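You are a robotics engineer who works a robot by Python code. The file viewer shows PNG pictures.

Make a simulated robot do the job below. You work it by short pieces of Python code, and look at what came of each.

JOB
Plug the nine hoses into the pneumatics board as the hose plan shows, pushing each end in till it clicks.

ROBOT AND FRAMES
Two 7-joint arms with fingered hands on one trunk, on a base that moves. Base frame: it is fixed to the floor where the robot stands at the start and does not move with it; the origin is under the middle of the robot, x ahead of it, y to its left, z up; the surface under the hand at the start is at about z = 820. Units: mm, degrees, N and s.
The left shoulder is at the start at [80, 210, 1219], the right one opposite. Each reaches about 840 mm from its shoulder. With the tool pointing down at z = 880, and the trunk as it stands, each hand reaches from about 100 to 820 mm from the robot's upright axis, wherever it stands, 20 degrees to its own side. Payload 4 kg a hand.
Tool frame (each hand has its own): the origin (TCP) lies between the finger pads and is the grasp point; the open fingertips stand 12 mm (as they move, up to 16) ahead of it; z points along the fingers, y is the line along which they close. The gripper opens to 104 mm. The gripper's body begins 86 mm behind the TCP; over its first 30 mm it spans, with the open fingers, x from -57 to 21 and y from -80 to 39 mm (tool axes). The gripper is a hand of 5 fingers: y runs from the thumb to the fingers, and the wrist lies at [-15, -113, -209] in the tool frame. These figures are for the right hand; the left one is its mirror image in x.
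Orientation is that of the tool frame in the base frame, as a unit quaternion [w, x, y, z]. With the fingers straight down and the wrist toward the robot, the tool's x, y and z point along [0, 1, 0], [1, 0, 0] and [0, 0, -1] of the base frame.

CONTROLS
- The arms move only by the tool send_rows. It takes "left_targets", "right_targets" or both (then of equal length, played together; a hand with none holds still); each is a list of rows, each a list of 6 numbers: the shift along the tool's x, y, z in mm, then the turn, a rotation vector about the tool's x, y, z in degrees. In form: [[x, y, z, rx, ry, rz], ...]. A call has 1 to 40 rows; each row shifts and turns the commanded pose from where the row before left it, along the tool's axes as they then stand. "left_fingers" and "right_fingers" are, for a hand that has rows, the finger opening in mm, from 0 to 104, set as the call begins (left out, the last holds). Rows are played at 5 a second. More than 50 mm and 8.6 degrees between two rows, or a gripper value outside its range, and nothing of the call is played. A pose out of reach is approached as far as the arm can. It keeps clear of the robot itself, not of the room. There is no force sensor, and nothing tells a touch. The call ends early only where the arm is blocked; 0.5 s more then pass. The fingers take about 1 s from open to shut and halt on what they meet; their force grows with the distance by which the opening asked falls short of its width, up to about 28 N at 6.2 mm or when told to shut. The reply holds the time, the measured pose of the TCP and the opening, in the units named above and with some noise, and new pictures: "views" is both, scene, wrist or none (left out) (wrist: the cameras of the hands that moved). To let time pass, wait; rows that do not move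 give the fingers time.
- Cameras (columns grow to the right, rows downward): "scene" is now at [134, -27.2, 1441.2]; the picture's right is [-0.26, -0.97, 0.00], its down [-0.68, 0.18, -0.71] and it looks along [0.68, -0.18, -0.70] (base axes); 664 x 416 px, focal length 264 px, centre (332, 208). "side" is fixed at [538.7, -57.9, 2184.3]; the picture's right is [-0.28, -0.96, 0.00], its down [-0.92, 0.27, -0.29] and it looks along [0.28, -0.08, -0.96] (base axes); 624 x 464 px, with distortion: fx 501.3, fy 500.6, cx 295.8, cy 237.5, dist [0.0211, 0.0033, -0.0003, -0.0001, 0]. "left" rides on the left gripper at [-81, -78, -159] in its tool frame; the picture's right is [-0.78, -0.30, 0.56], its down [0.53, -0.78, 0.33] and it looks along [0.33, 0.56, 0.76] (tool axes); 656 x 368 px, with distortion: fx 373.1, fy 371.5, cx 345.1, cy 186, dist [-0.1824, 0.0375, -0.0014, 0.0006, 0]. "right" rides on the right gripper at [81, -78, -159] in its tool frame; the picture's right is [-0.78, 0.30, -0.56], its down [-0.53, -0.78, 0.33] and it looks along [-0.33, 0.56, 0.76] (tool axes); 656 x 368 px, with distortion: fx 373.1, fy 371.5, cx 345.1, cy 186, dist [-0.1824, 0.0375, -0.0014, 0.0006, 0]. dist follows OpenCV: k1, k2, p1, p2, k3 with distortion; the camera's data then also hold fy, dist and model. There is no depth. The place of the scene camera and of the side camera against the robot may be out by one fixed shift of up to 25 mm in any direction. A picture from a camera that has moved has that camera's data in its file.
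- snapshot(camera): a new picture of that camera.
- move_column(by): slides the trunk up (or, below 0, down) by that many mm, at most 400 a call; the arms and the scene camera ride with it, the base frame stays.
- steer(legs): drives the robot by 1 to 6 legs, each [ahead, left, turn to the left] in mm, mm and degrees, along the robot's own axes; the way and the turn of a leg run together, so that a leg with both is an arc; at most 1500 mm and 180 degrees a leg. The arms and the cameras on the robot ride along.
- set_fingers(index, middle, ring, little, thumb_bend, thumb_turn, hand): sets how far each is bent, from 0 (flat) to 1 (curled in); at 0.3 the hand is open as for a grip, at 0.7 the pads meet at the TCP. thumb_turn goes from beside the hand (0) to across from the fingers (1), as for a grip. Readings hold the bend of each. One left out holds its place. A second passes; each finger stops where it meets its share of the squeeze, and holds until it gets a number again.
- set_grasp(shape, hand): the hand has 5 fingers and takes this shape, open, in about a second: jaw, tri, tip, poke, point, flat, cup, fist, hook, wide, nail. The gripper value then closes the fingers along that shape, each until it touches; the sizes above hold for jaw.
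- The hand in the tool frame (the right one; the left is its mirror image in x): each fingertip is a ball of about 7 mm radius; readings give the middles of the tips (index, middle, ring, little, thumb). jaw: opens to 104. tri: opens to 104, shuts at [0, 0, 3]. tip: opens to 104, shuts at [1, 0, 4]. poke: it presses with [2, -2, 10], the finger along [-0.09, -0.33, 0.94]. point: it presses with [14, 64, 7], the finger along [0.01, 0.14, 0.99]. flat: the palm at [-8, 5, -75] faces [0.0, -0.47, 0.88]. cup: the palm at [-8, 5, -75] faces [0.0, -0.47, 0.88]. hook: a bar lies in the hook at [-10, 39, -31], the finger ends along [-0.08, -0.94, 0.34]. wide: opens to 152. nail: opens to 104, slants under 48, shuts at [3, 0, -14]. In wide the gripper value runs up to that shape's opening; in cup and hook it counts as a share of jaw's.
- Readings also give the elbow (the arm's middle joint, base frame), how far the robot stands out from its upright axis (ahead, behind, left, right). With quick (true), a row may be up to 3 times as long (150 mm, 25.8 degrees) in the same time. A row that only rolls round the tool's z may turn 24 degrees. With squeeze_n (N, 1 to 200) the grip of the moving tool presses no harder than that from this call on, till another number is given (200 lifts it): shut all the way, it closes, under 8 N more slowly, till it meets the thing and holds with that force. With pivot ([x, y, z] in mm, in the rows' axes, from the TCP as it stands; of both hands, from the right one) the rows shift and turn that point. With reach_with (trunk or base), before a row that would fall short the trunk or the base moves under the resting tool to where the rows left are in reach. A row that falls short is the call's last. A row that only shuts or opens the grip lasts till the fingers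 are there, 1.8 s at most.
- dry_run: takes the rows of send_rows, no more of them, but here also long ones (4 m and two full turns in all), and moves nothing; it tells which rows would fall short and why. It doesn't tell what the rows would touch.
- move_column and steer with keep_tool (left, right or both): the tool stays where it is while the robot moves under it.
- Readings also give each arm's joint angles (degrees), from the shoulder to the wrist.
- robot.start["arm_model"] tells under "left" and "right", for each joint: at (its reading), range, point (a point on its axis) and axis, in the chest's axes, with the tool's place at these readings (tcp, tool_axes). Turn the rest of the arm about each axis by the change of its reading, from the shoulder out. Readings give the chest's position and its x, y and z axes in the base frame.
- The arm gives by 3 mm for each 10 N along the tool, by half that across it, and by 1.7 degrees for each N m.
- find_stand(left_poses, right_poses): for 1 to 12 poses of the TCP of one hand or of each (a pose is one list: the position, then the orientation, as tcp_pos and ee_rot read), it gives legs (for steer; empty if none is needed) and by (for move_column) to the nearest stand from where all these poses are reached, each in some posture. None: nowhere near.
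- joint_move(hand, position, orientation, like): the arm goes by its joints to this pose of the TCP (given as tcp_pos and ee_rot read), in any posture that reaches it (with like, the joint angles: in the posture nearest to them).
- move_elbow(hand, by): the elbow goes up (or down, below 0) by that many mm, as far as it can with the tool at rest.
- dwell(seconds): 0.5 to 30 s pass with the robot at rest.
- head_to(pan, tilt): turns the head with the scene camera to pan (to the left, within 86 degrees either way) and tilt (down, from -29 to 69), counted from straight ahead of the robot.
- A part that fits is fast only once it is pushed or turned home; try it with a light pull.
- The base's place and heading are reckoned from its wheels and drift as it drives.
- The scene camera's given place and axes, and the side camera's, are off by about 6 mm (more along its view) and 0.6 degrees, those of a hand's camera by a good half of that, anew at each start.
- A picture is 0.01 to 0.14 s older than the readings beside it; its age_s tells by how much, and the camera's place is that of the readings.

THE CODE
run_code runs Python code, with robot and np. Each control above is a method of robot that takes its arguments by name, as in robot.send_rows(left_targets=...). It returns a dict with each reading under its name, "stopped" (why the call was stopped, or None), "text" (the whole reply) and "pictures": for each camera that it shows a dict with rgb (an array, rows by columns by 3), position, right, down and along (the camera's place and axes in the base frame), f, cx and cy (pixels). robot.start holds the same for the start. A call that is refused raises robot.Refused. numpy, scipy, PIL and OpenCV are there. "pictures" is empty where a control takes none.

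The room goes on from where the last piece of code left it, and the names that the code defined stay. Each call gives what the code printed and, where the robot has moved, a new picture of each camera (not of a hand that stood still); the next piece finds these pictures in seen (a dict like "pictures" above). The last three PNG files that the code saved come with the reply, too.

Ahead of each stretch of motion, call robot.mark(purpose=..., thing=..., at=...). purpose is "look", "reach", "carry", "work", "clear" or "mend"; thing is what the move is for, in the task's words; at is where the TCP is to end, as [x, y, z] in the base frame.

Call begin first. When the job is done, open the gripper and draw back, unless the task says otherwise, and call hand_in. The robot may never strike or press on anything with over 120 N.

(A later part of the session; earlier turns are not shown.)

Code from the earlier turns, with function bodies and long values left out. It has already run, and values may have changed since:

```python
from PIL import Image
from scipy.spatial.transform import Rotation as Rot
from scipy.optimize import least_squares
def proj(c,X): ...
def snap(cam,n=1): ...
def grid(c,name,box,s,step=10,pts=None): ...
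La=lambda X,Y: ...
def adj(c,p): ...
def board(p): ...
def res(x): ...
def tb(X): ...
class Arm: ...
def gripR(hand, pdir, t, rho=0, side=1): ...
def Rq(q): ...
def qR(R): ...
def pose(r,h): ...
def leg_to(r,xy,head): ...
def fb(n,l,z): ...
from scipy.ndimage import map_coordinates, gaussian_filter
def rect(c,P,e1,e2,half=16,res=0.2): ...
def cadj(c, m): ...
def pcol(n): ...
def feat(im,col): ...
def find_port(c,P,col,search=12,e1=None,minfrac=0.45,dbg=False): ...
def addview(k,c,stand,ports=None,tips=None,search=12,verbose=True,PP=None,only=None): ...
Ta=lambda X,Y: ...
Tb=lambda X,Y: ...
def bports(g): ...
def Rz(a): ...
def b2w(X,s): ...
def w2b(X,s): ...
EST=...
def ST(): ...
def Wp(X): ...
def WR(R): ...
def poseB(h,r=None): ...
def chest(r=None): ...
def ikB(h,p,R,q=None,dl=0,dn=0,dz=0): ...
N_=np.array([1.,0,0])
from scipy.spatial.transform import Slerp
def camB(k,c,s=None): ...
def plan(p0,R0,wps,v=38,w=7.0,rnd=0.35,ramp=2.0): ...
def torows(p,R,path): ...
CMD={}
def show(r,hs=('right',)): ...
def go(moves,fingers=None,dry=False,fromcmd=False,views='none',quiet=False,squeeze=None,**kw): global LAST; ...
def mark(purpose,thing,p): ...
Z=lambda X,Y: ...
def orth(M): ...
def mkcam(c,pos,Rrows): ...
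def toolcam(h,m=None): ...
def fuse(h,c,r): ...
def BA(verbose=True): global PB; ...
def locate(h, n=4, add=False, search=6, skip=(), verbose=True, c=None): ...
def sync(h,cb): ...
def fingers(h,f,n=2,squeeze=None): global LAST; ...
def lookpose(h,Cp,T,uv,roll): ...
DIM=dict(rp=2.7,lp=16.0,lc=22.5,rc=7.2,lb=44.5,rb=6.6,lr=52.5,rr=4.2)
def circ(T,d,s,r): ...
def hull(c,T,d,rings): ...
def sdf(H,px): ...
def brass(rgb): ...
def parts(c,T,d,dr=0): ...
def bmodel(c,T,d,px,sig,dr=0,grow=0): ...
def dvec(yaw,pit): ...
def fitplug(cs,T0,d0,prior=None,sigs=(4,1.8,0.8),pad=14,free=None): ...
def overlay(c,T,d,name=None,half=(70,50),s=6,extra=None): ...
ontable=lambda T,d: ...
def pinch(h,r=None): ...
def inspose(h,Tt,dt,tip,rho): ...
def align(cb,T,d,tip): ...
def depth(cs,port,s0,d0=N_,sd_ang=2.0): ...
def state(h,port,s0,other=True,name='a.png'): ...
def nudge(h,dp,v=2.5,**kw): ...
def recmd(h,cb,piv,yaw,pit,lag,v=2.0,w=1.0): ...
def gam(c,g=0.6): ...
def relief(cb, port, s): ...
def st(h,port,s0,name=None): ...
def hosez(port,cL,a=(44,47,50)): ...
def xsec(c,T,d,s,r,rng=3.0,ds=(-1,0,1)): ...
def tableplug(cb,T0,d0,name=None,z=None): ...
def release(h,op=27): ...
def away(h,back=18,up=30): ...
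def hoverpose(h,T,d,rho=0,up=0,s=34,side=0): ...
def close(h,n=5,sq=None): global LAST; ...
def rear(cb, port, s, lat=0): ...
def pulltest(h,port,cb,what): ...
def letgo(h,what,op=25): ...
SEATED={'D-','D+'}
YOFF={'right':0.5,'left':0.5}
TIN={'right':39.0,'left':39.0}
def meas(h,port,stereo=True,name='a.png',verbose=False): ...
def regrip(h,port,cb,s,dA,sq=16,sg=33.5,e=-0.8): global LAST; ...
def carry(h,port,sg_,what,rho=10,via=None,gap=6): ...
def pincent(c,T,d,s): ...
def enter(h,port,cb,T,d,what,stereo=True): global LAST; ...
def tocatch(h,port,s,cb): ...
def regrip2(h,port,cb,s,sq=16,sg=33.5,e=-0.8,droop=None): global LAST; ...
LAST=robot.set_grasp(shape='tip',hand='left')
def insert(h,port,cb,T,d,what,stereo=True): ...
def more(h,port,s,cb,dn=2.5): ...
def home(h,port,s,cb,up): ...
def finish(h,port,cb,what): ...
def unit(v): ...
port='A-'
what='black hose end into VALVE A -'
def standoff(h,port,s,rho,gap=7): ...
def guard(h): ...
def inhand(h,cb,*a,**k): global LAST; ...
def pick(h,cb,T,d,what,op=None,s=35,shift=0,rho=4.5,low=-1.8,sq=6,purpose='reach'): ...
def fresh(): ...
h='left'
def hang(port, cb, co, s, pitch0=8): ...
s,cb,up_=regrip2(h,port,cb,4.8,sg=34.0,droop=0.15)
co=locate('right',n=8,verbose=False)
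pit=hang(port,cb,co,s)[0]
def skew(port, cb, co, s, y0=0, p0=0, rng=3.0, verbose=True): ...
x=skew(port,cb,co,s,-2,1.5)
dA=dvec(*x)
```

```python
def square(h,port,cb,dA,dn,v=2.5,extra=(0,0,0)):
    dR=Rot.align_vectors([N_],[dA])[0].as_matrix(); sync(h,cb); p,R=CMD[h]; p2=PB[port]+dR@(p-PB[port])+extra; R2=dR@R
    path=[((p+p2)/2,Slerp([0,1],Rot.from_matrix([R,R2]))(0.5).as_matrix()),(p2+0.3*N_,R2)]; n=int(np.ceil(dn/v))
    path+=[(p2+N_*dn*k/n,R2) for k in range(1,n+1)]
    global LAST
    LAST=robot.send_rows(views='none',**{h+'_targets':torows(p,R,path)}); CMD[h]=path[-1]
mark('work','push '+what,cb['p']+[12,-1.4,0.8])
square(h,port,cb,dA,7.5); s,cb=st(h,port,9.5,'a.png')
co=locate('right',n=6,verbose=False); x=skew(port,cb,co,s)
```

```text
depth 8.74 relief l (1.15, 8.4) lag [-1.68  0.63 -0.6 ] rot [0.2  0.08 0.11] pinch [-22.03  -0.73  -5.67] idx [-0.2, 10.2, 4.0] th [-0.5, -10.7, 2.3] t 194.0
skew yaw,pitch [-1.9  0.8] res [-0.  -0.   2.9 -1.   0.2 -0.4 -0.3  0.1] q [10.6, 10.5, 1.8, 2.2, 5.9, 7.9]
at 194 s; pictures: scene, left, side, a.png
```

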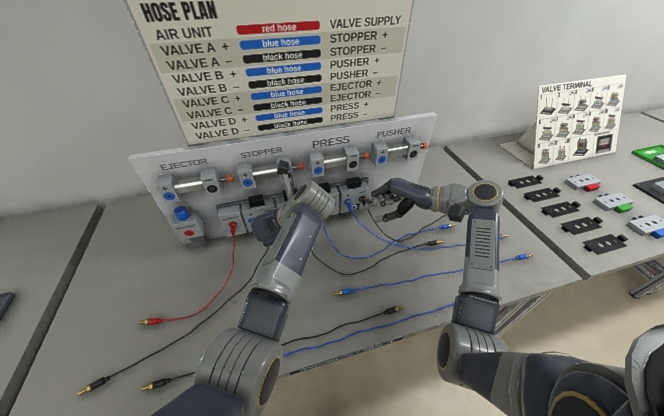

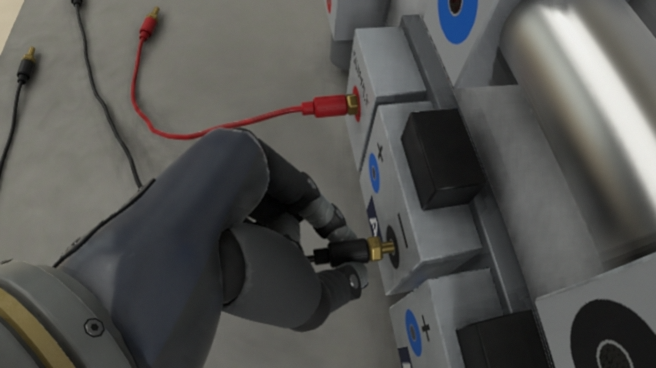

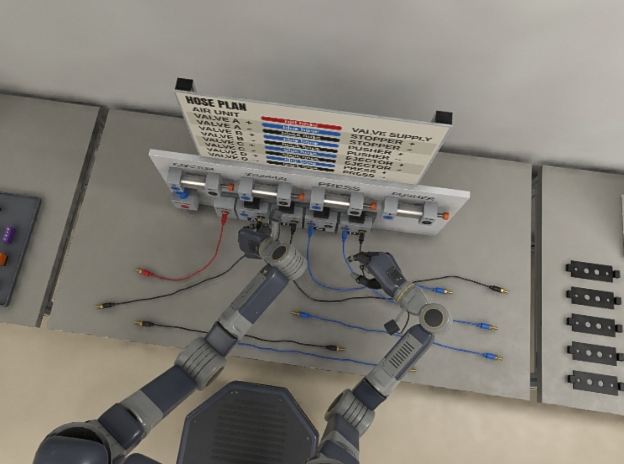

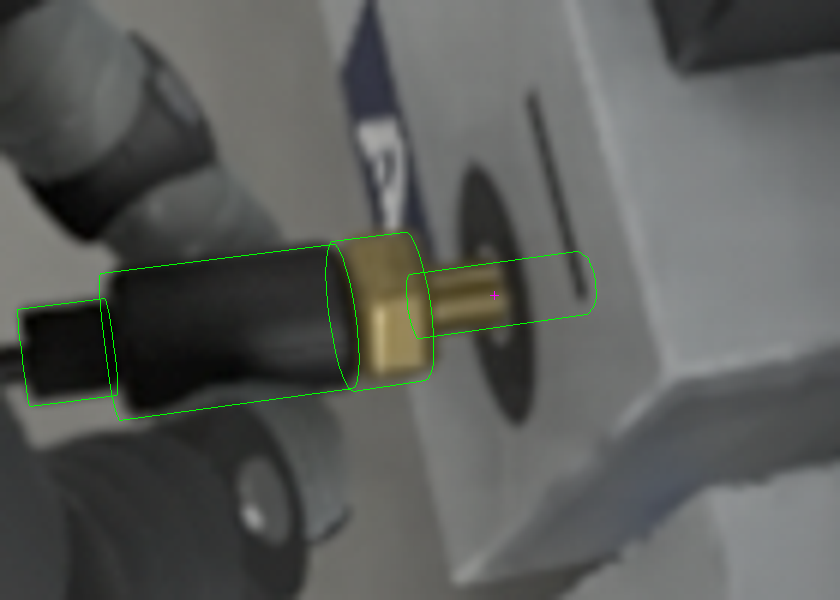

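```python
s,cb,rr=home(h,port,s,cb,0.3)
```

```text
depth 12.00 relief l (1.2, 8.6) lag [-4.03  0.52 -5.77] rot [0.17 0.65 0.21] pinch [-12.9   -1.74 -10.13] idx [-0.8, 7.7, 3.4] th [3.3, -5.3, 0.8] t 195.6
  rear [13.5, 12.4]
at 196 s; pictures: scene, left, side, a.png
```

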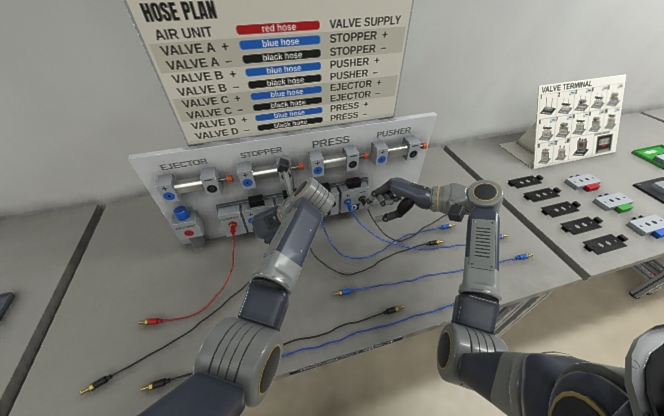

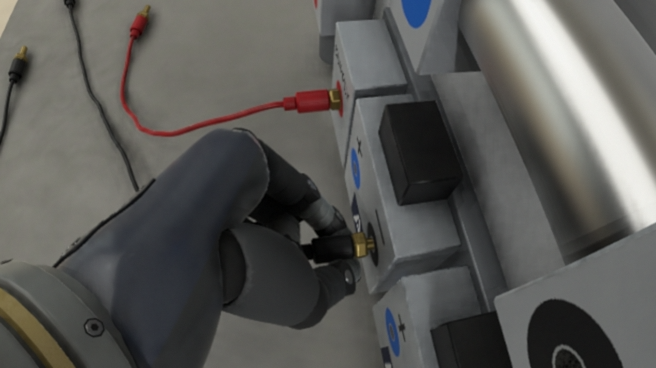

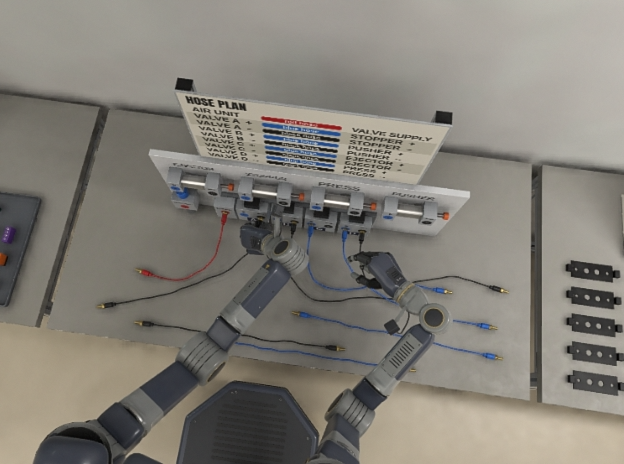

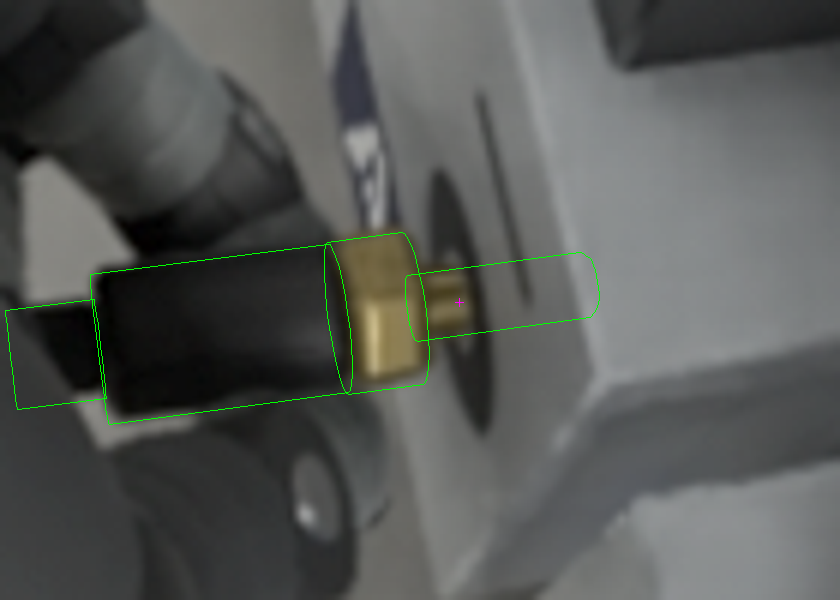

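```python
mark('mend','regrip '+what,cb['p']+[-10,1,9])
s,cb,up_=regrip2(h,port,cb,s,sg=34.5,droop=0.01,e=-0.3)
print(pinch(h)[2])
if pinch(h)[2]>22.5:
    mark('work','push '+what,cb['p']+[4,0,0]); s,cb,rr=home(h,port,s,cb,up_)
```

```text
regrip: depth 11.8 relief (0.55, 8.5) off [-0.95 -0.71 -0.45]
depth 11.60 relief l (-0.0, 8.6) lag [ 0.5  -0.11  0.24] rot [ 0.04 -0.05  0.04] pinch [-20.71  -0.12   0.42] idx [-1.2, 11.1, 3.8] th [0.6, -12.3, 2.0] t 199.0
23.538054295119636
depth 15.11 relief l (-0.9, 8.4) lag [-5.26  0.29 -1.27] rot [0.12 0.35 0.22] pinch [-16.8   -1.66  -0.83] idx [-1.2, 11.1, 3.8] th [3.3, -12.9, 2.0] t 200.6
  rear [15.0, 15.5]
at 201 s; pictures: scene, left, side, a.png
```

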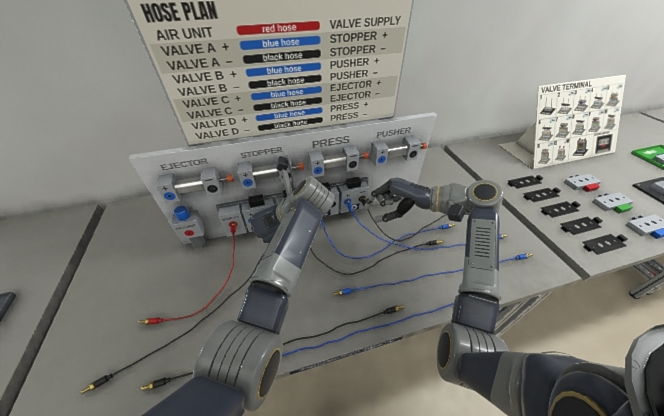

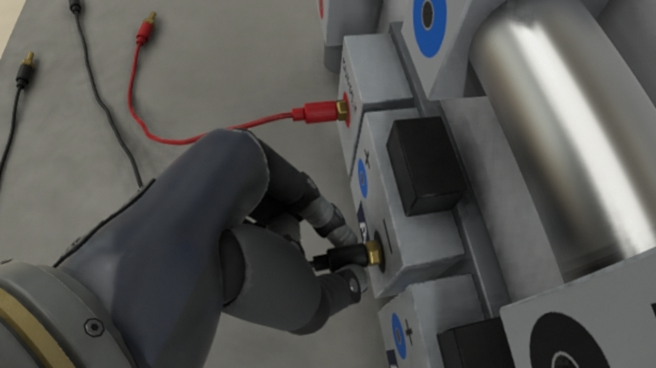

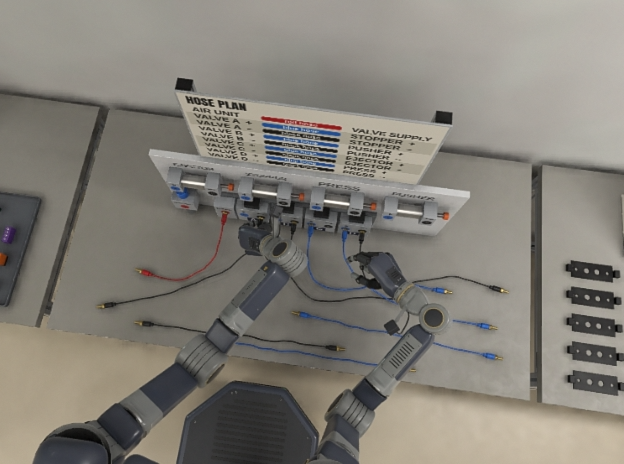

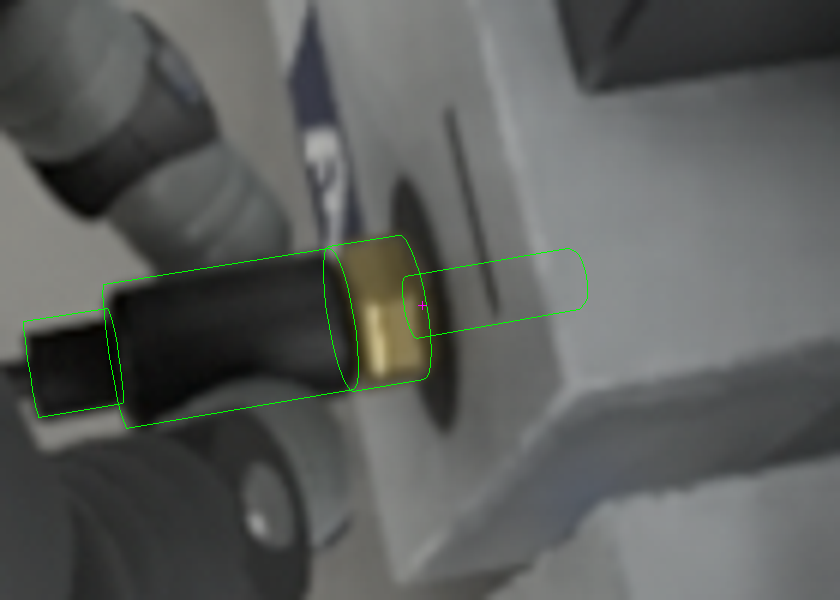

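```python
s,cb,rr=more(h,port,s,cb,dn=2.0)
```

```text
depth 15.90 relief l (-0.5, 8.4) lag [-6.55  0.01 -1.17] rot [0.1  0.36 0.13] pinch [-16.1   -1.4   -0.43] idx [-1.2, 11.1, 3.8] th [3.3, -12.9, 2.0] t 201.4
  rear [15.7, 16.1]
at 201 s; pictures: scene, side, a.png
```

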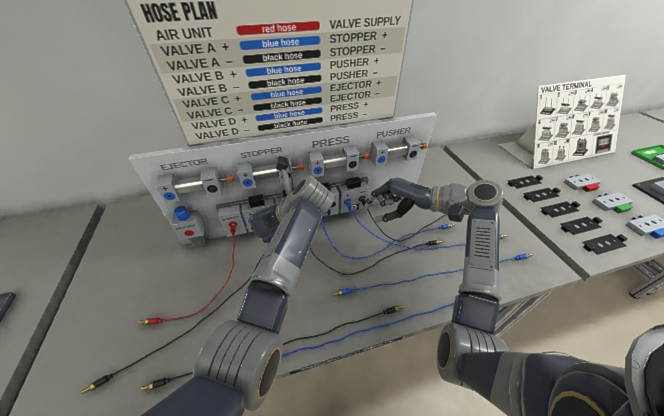

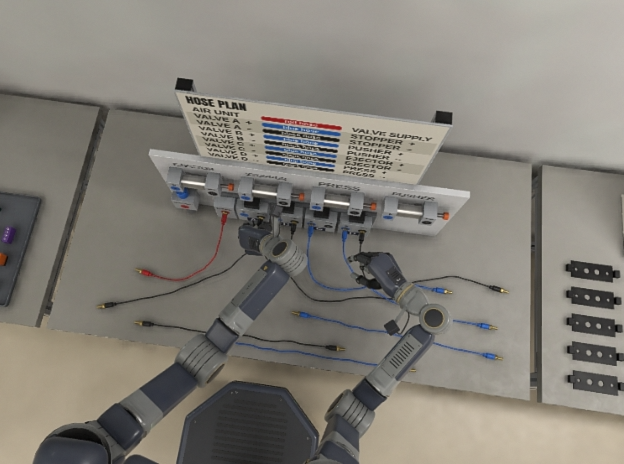

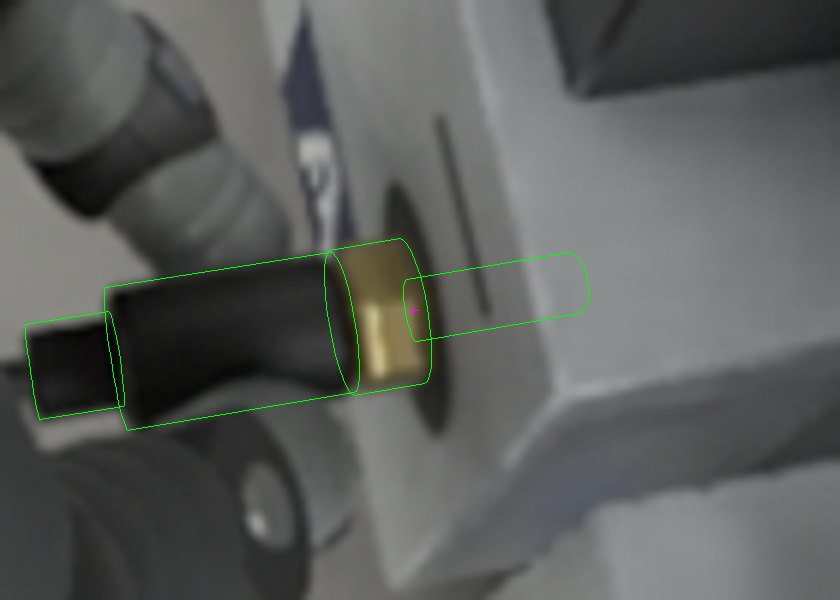

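```python
finish(h,port,cb,what)
print(SEATED)
cs=camB('side',snap('side',4),EST['st'][0])
pts=proj(cs,np.array([[718.5,224,827.7],[677,-348,827.7],[631,640,827.7],[641,68,827.7],[615,450,827.7],[613,-123,827.7]]))
grid(cs,'a.png',(60,200,540,400),3,20,pts)
h='right'; port='B+'; what='blue hose end into VALVE B +'
T0=np.array([718.5,224,827.7]); d0=np.array([0,1.,0])
ph,Rh=hoverpose(h,T0,d0,up=46,side=15,rho=4.5)
pl,Rl=lookpose('left',np.array([700,640,1070.]),(945,297,905),(500,130),-10)
print(ph,ikB(h,ph,Rh)[1:],pl,ikB('left',pl,Rl)[1:])
```

```text
depth 15.80 relief l (-0.95, 8.4) lag [ 1.6  -0.46 -0.99] rot [ 0.1  -0.09 -0.05] pinch [-16.46  -1.31  -0.63] idx [-1.2, 11.1, 3.8] th [-0.7, -12.4, 3.6] t 202.5
  after pull, rear [15.5, 16.1]
{'SUP', 'A-', 'C+', 'D-', 'B-', 'D+'}
[704.27 187.84 876.54] (np.True_, np.float64(33.74816581464144)) [850.04 571.6  953.09] (np.True_, np.float64(37.0087779905037))
at 204 s; pictures: scene, left, side, a.png
```

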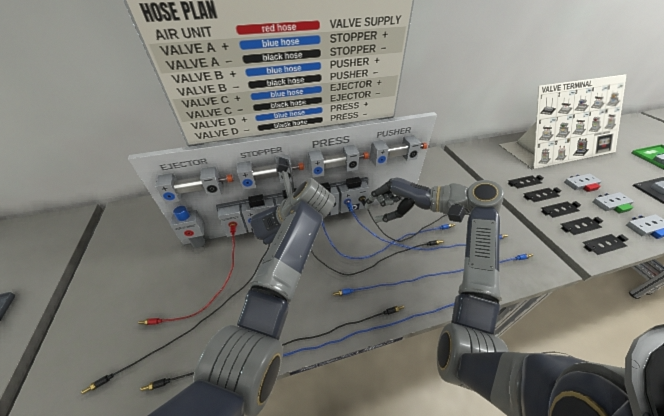

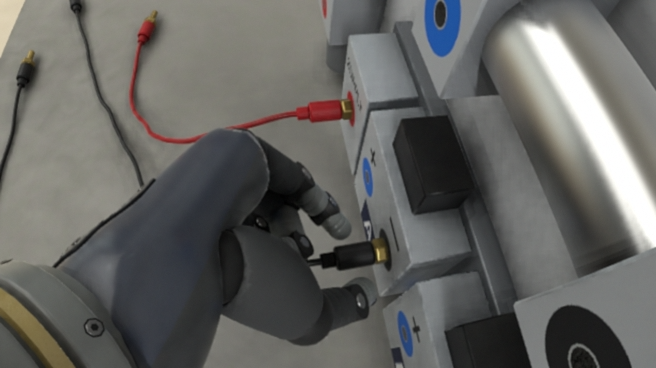

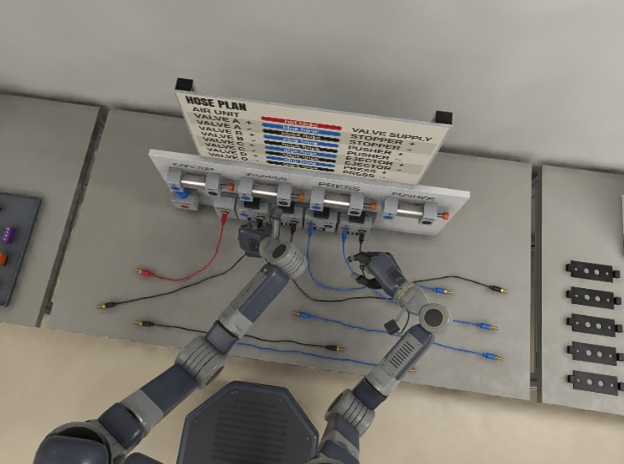

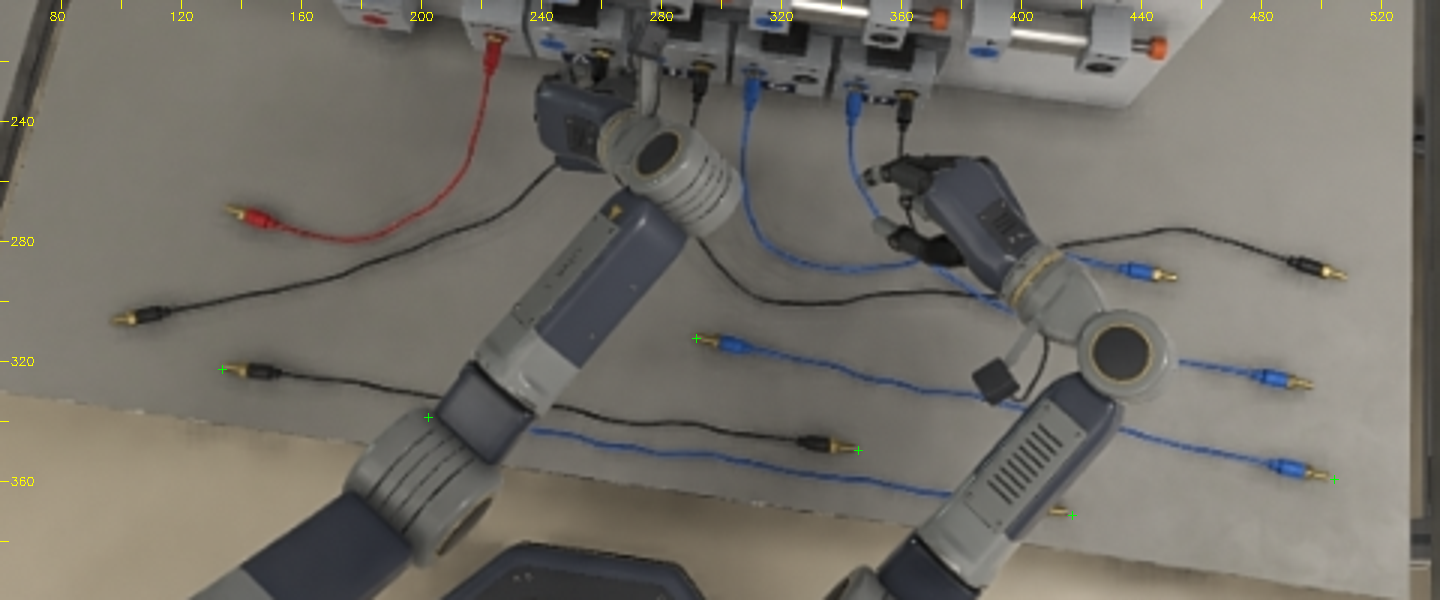

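```python
mark('reach',what,ph)
p,R=CMD['left']; Rm=Slerp([0,1],Rot.from_matrix([R,Rl]))(0.35).as_matrix()
go({'left':[away('left',20,35),((p+pl)/2+[-15,-30,45],Rm),(pl,Rl)],'right':[(ph+[10,-10,30],Rh),(ph,Rh)]},fromcmd=True,v=34,w=7.5,quiet=True)
cb=locate(h); T,d,info=tableplug(cb,T0,d0); print(T,d,info); overlay(cb,T,d,'a.png')
```

```text
right no ports
[719.6  225.56 827.67] [ 0.07  1.   -0.  ] {'rms': 0.075, 'nuis': array([-0.2 , -0.12])}
at 209 s; pictures: scene, right, left, side, a.png
```

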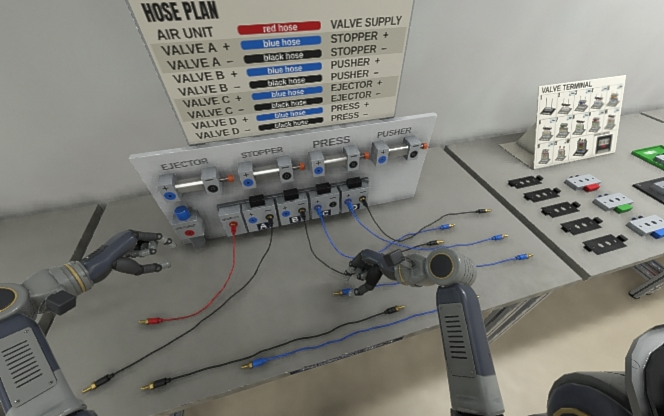

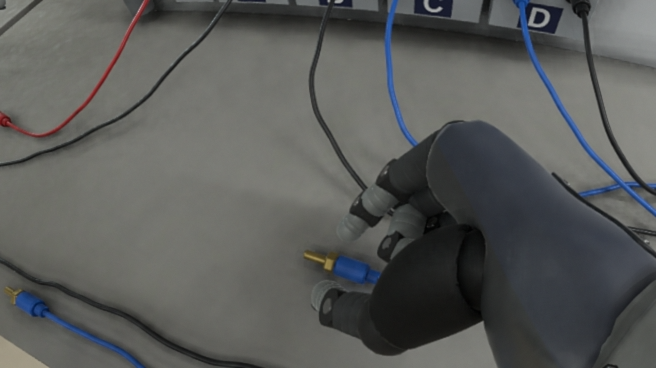

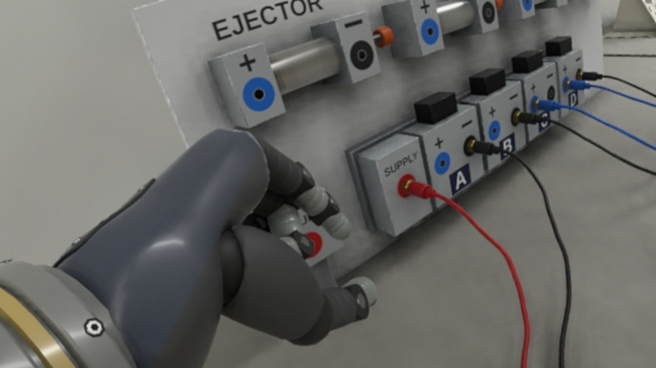

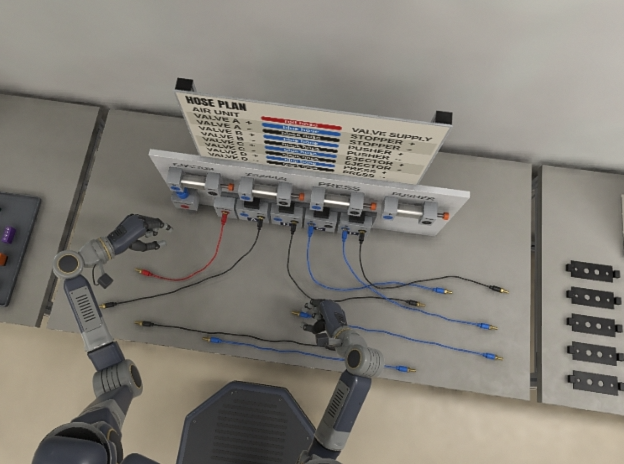

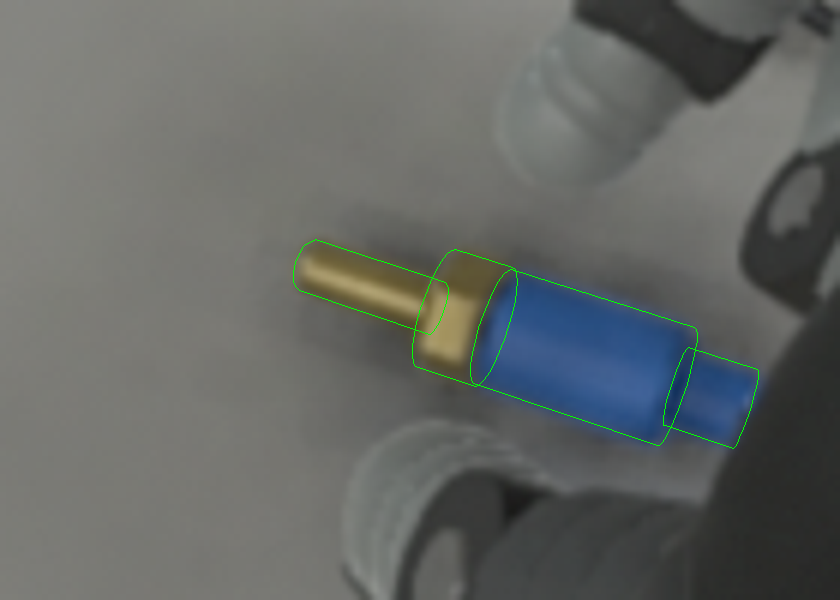

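```python
sg_=pick(h,cb,T,d,what,low=-0.6); print(sg_)
```

```text
pinch-axis [-0.12 -0.05  3.18] {'rms': 0.079, 'nuis': array([-0.15, -0.19])}
  tips z [829.04 832.78] lag [ 0.74 -1.74  3.94]
closed w 6.4 [0.7, 10.7, 4.8] [0.0, -13.0, 2.6] gap 23.8 t 213.2
  inhand tip [25.32 -1.74 28.55] tilt 40.4 yaw -1.6 s 35.1 e 2.73 y 0.64 w 23.8 [0.0, -0.0] {'rms': 0.078, 'nuis': array([-0.2 , -0.16])}
35.11879118030028
at 213 s; pictures: scene, right, side, b.png, a.png
```

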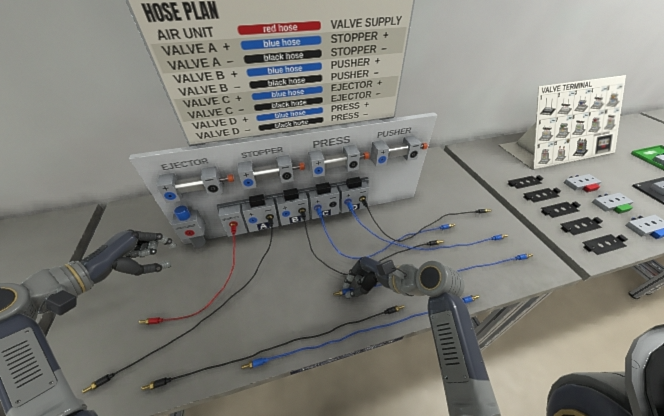

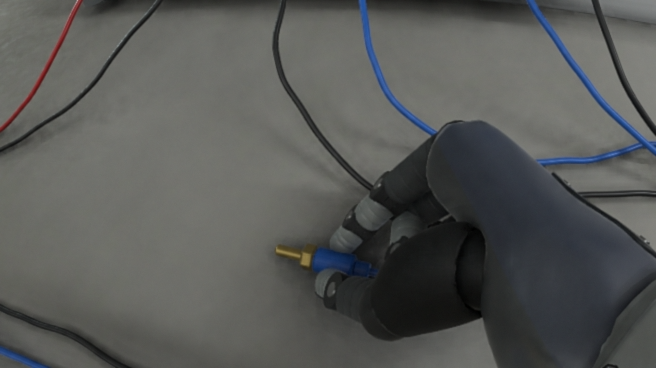

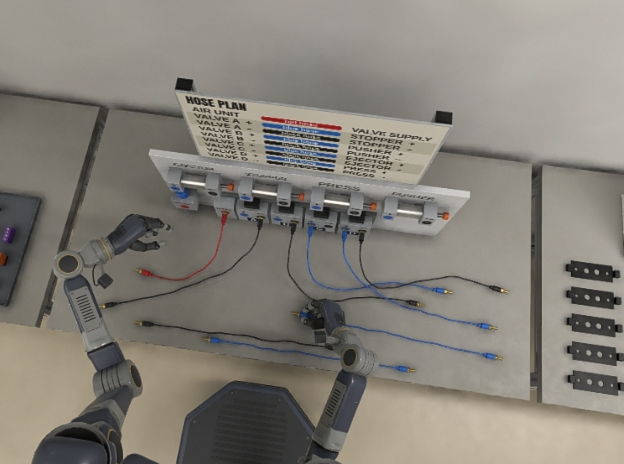

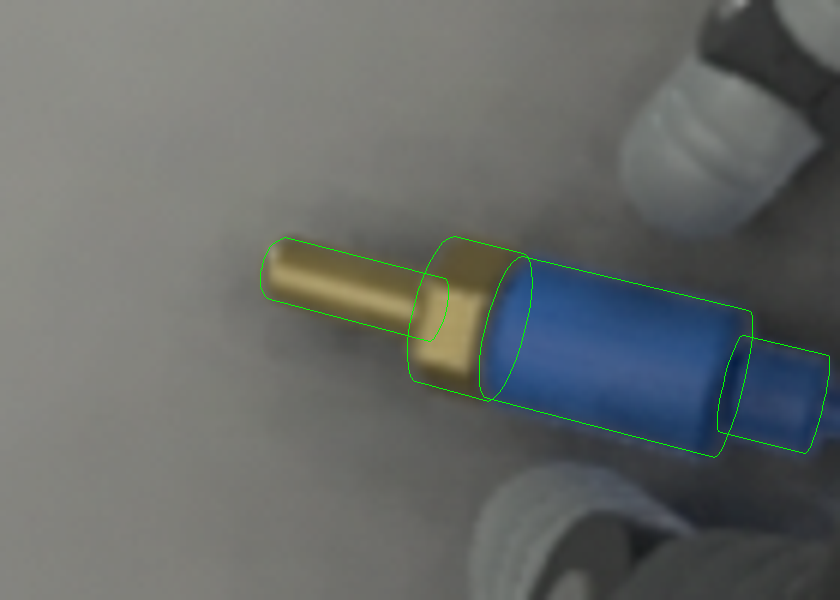

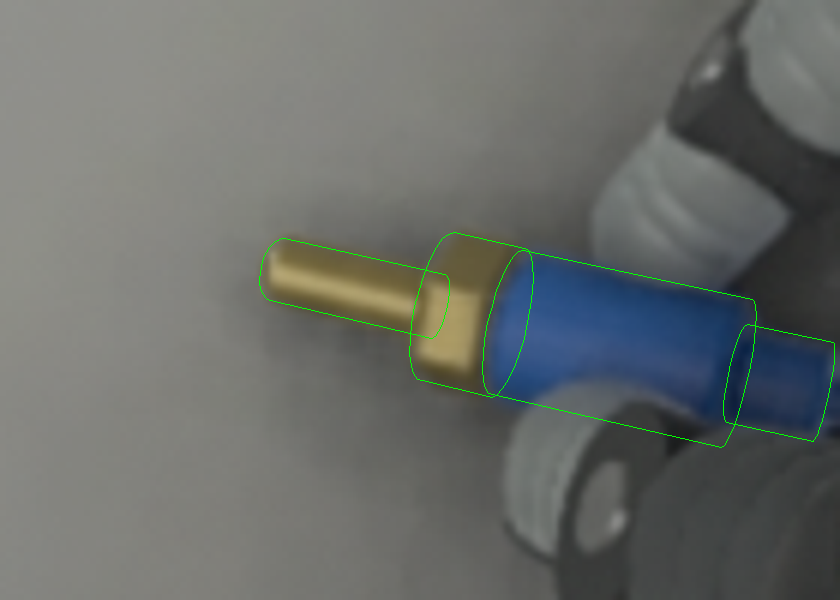

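```python
GR={}
_inh2=inhand
def inhand(h,cb,*a,**k):
    r=_inh2(h,cb,*a,**k); GR[h]=(r[2].copy(),r[3].copy()); return r
def standoff(h,port,s,rho,gap=7,sag=0.7):
    Tt,dt=GR[h]; sg=1 if h=='right' else -1; M=np.array([sg*0.4,0,3.4])
    dR=Rot.from_rotvec([0,np.radians(sag)*sg,0]).as_matrix()
    U=np.array([-sg*np.sin(0.69),0,np.cos(0.69)])
    return inspose(h,M+dR@(Tt-M)+0.3*U,dR@dt,PB[port]-gap*N_,rho)
cb=locate(h,verbose=False); inhand(h,cb,tilt=40)
Tt,dt=GR[h]; dR=Rot.from_rotvec([0,np.radians(0.7),0]).as_matrix(); print(np.degrees(np.arctan2((dR@dt)[2],(dR@dt)[0])))
carry(h,port,sg_,what,rho=10,via=lambda ps,Rs:[(np.array([790,255,910.]),Slerp([0,1],Rot.from_matrix([CMD[h][1],Rs]))(0.6).as_matrix()),(ps+[-45,0,6],Rs)],gap=6)
print(pinch(h)[2]); cb,T,d=meas(h,port,stereo=True)
```

```text
inhand tip [25.35 -1.79 28.47] tilt 40.4 yaw -1.7 s 35.1 e 2.64 y 0.63 w 23.8 [0.0, -0.0] {'rms': 0.078, 'nuis': array([-0.19, -0.17])}
39.689036197361126
23.8725784112232
mono   [-6.41 -0.57 -1.43] [0.6 0.4] ['S-', 'A-', 'B+', 'B-', 'C+', 'C-', 'D+']
  inhand tip [24.64 -2.24 29.01] tilt 40.7 yaw -1.9 s 35.0 e 3.73 y 0.14 w 23.9 [-0.1, 0.1, 0.1, 0.0, -0.1, 2.0, -1.8] {'rms': 0.104, 'nuis': array([-0.24, -0.08])}
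stereo [-6.71 -0.53 -1.22] [ 0.3 -1.1]
at 217 s; pictures: scene, right, side, a.png
```

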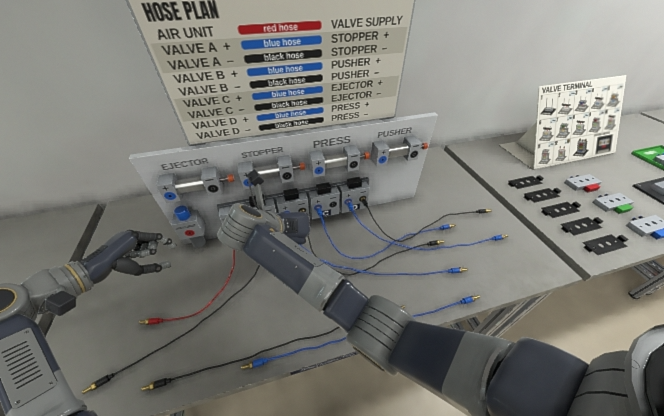

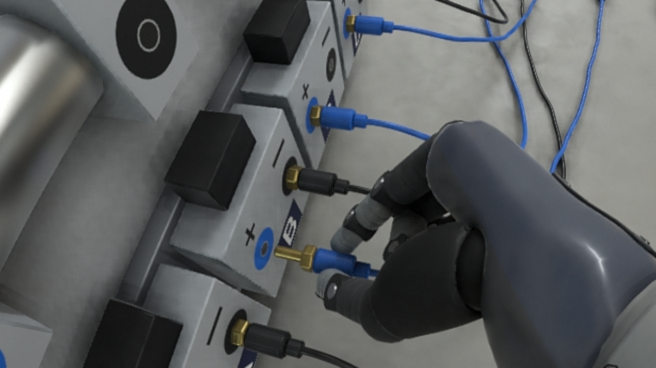

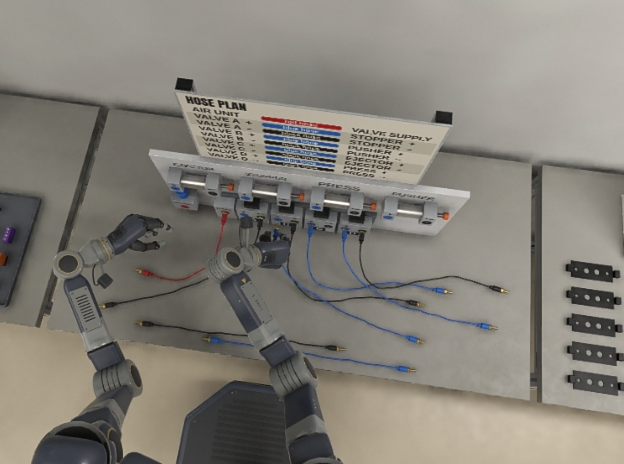

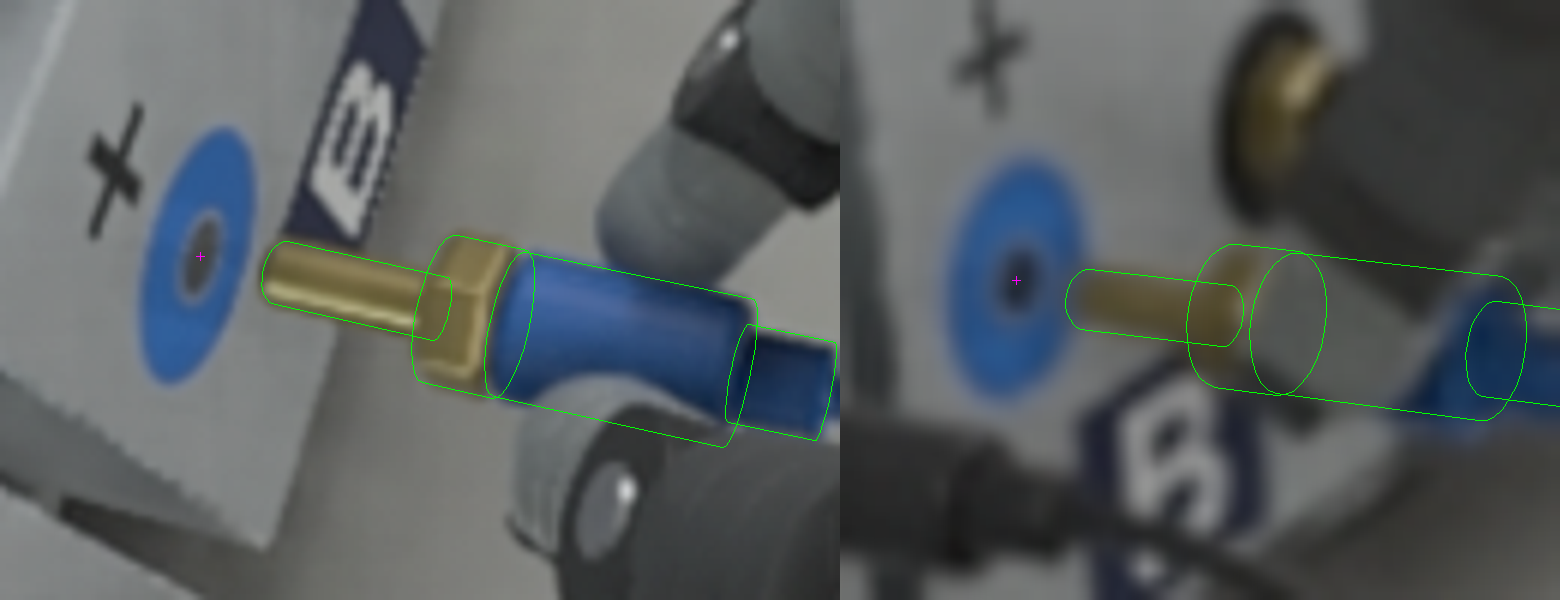

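```python
co=locate('left',n=10)
overlay(co,T-12*d,d,'b.png',half=(45,25),s=14)
im=overlay(co,T,d,half=(60,30),s=12,extra=[PB[port]]); Image.fromarray(im).save('a.png')
for a,r in ((41,6.5),(46,4.3),(48.5,4.3),(54,1.7),(56,1.7),(58,1.7),(62,1.7)): print(a,xsec(co,T,d,a,r,rng=3.5))
```

```text
left ports ['E+', 'E-', 'S+', 'S-', 'A+', 'A-', 'B+', 'B-', 'SUP', 'AIR'] corr [-0.81 -0.   -0.11 -0.02 -0.01  0.01] rms 0.38
41 (np.float64(1.3999999999999826), array([-0.02,  0.43, -0.9 ]), np.float64(1.1717529323533522))
46 (np.float64(1.7999999999999812), array([-0.02,  0.43, -0.9 ]), np.float64(1.1029432203264509))
48.5 (np.float64(1.5999999999999819), array([-0.02,  0.43, -0.9 ]), np.float64(1.7816624782479291))
54 (np.float64(-1.800000000000006), array([-0.02,  0.43, -0.9 ]), np.float64(1.3234584047547981))
56 (np.float64(-2.5500000000000034), array([-0.02,  0.43, -0.9 ]), np.float64(1.4141037021081706))
58 (np.float64(1.7999999999999812), array([-0.02,  0.43, -0.9 ]), np.float64(1.3227501083850906))
62 (np.float64(2.2999999999999794), array([-0.02,  0.43, -0.9 ]), np.float64(1.3541541694424455))
at 217 s; pictures: b.png, a.png
```

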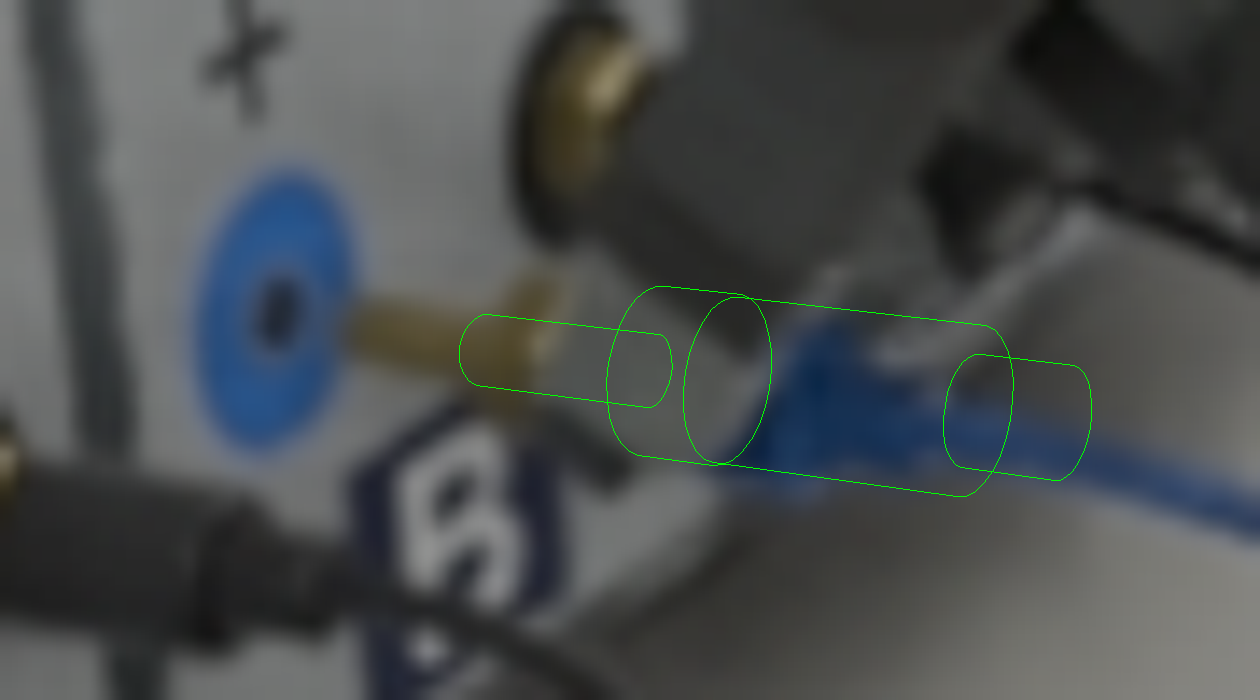

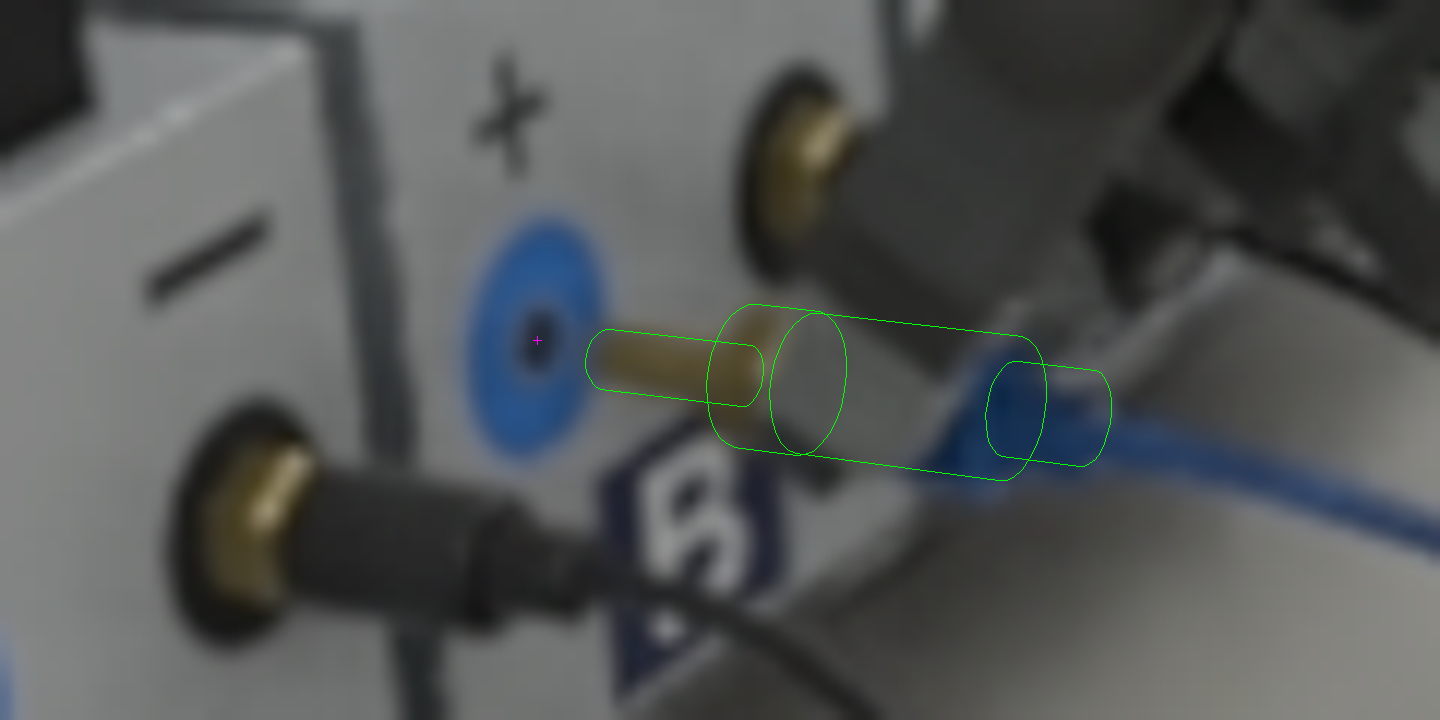

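```python
def rearoff(c,T,d,rng=4.0):
    # one common sideways offset of body end, relief and hose root in the picture of camera c
    os_=np.arange(-rng,rng+.001,0.05); tot=0; f=c['rgb'].astype(np.float32)
    for s,r,wt in ((41.5,6.5,0.7),(45.5,4.3,1),(47.5,4.3,1),(49.5,4.3,1),(55,2.0,0.5),(57,2.0,0.4)):
        X=T-s*d; v=X-c['position']; e=np.cross(d,v); e/=np.linalg.norm(e); ls=np.arange(-r-rng-2,r+rng+2.001,0.1); uv=proj(c,X+ls[:,None]*e)
        pr=np.stack([map_coordinates(f[...,j],[uv[:,1],uv[:,0]],order=1,mode='nearest') for j in range(3)],1)
        ft=np.abs(pr[:,2]-pr[:,0])*1.5-pr[:,1]*0.7      # coloured or dark = plug
        g=np.gradient(gaussian_filter(ft,3)); o=os_*s/47
        tot=tot+wt*np.sqrt(np.clip(np.interp(o-r,ls,g),0.02,None)*np.clip(-np.interp(o+r,ls,g),0.02,None))
    i=tot.argmax(); X=T-47*d; e=np.cross(d,X-c['position']); e/=np.linalg.norm(e)
    return os_[i],e,float(tot[i])
def inhand(h,cb,others=(),sd_y=0.15,verbose=True,sd_p=0.01,tilt=None):
    guard(h)
    m,a,w=pinch(h); R,p=cb['R'],cb['p']; A=R@a; M=p+R@m; sg=1 if h=='right' else -1; tl=np.radians(TIN[h] if tilt is None else tilt)
    d0=R@np.array([sg*np.cos(tl),0,np.sin(tl)]); U=-sg*np.cross(d0,R[:,1]); T0=M+34*d0; yo=YOFF[h]
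    def prior0(T,d):
        return np.array([((T-33*d-M)@A-yo)/0.15,d@A/0.04,(T-33*d-M)@U/1.5,d@U/0.01])
    T,d,info=fitplug([cb],T0,d0,prior0)
    if info['rms']>0.17 or min(info['nuis'])<-2: raise RuntimeError('plug not seen in hand')
    pts=[]
    for s in (46,48.5):
        o,e,q=xsec(cb,T,d,s,DIM['rr'])
        if q>0.4: pts.append((s,T-s*d+o*e,e,0.03))
    for c in others:
        for s in (5,8,11):
            o,e,q=pincent(c,T,d,s)
            if q>0.12: pts.append((s,T-s*d+o*e,e,0.08))
        o,e,q=rearoff(c,T,d)
        if q>1.5: pts.append((47,T-47*d+o*e,e,0.08))
        if verbose: print('  rearoff',round(o,2),round(q,1))
    def prior(T,d):
        r=[((T-33*d-M)@A-yo)/sd_y,d@U/sd_p*3]
        return np.array(r+[(T-s*d-X)@e/sd for s,X,e,sd in pts])
    T,d,info=fitplug([cb],T,d,prior,sigs=(1.5,0.8))
    Tt,dt=R.T@(T-p),R.T@d; GR[h]=(Tt.copy(),dt.copy())
    if verbose: print('  inhand tip',Tt,'tilt',round(np.degrees(np.arctan2(dt[2],sg*dt[0])),1),'yaw',round(np.degrees(np.arcsin(dt[1])),1),'s',round((T-M)@d,1),'e',round(sg*(T-M)@np.cross(d,A),2),'y',round((T-33*d-M)@A,2),'w',round(w,1),[round(float((T-s*d-X)@e),1) for s,X,e,sd in pts],info)
    return T,d,Tt,dt
def meas(h,port,stereo=True,name='a.png',verbose=False):
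    o='left' if h=='right' else 'right'
    cb=locate(h,verbose=verbose)
    T,d,Tt,dt=inhand(h,cb,verbose=not stereo); print('mono  ',T-PB[port],np.degrees(d[1:]).round(1),list(cb['obs']))
    ims=[]
    if stereo:
        co=locate(o,n=8,verbose=verbose)
        T,d,Tt,dt=inhand(h,cb,[co],sd_y=0.5,sd_p=0.1); print('stereo',T-PB[port],np.degrees(d[1:]).round(1))
        ims=[overlay(co,T,d,half=(42,25),s=12,extra=[PB[port]])]
    if name: Image.fromarray(np.hstack([overlay(cb,T,d,half=(80,50),extra=[PB[port]])]+ims)).save(name)
    return cb,T,d
cb,T,d=meas(h,port)
```

```text
mono   [-6.41 -0.6  -1.47] [0.6 0.4] ['S-', 'A-', 'B+', 'B-', 'C+', 'C-', 'D+']
  rearoff 1.95 9.9
  inhand tip [25.1  -2.38 28.93] tilt 38.2 yaw -2.9 s 35.1 e 4.93 y 0.64 w 23.9 [-0.0, 0.0, 0.0, 0.0, 0.1, -0.1] {'rms': 0.084, 'nuis': array([-0.1 , -0.23])}
stereo [-6.41 -0.46 -0.84] [0.8 1.6]
at 217 s; pictures: a.png
```

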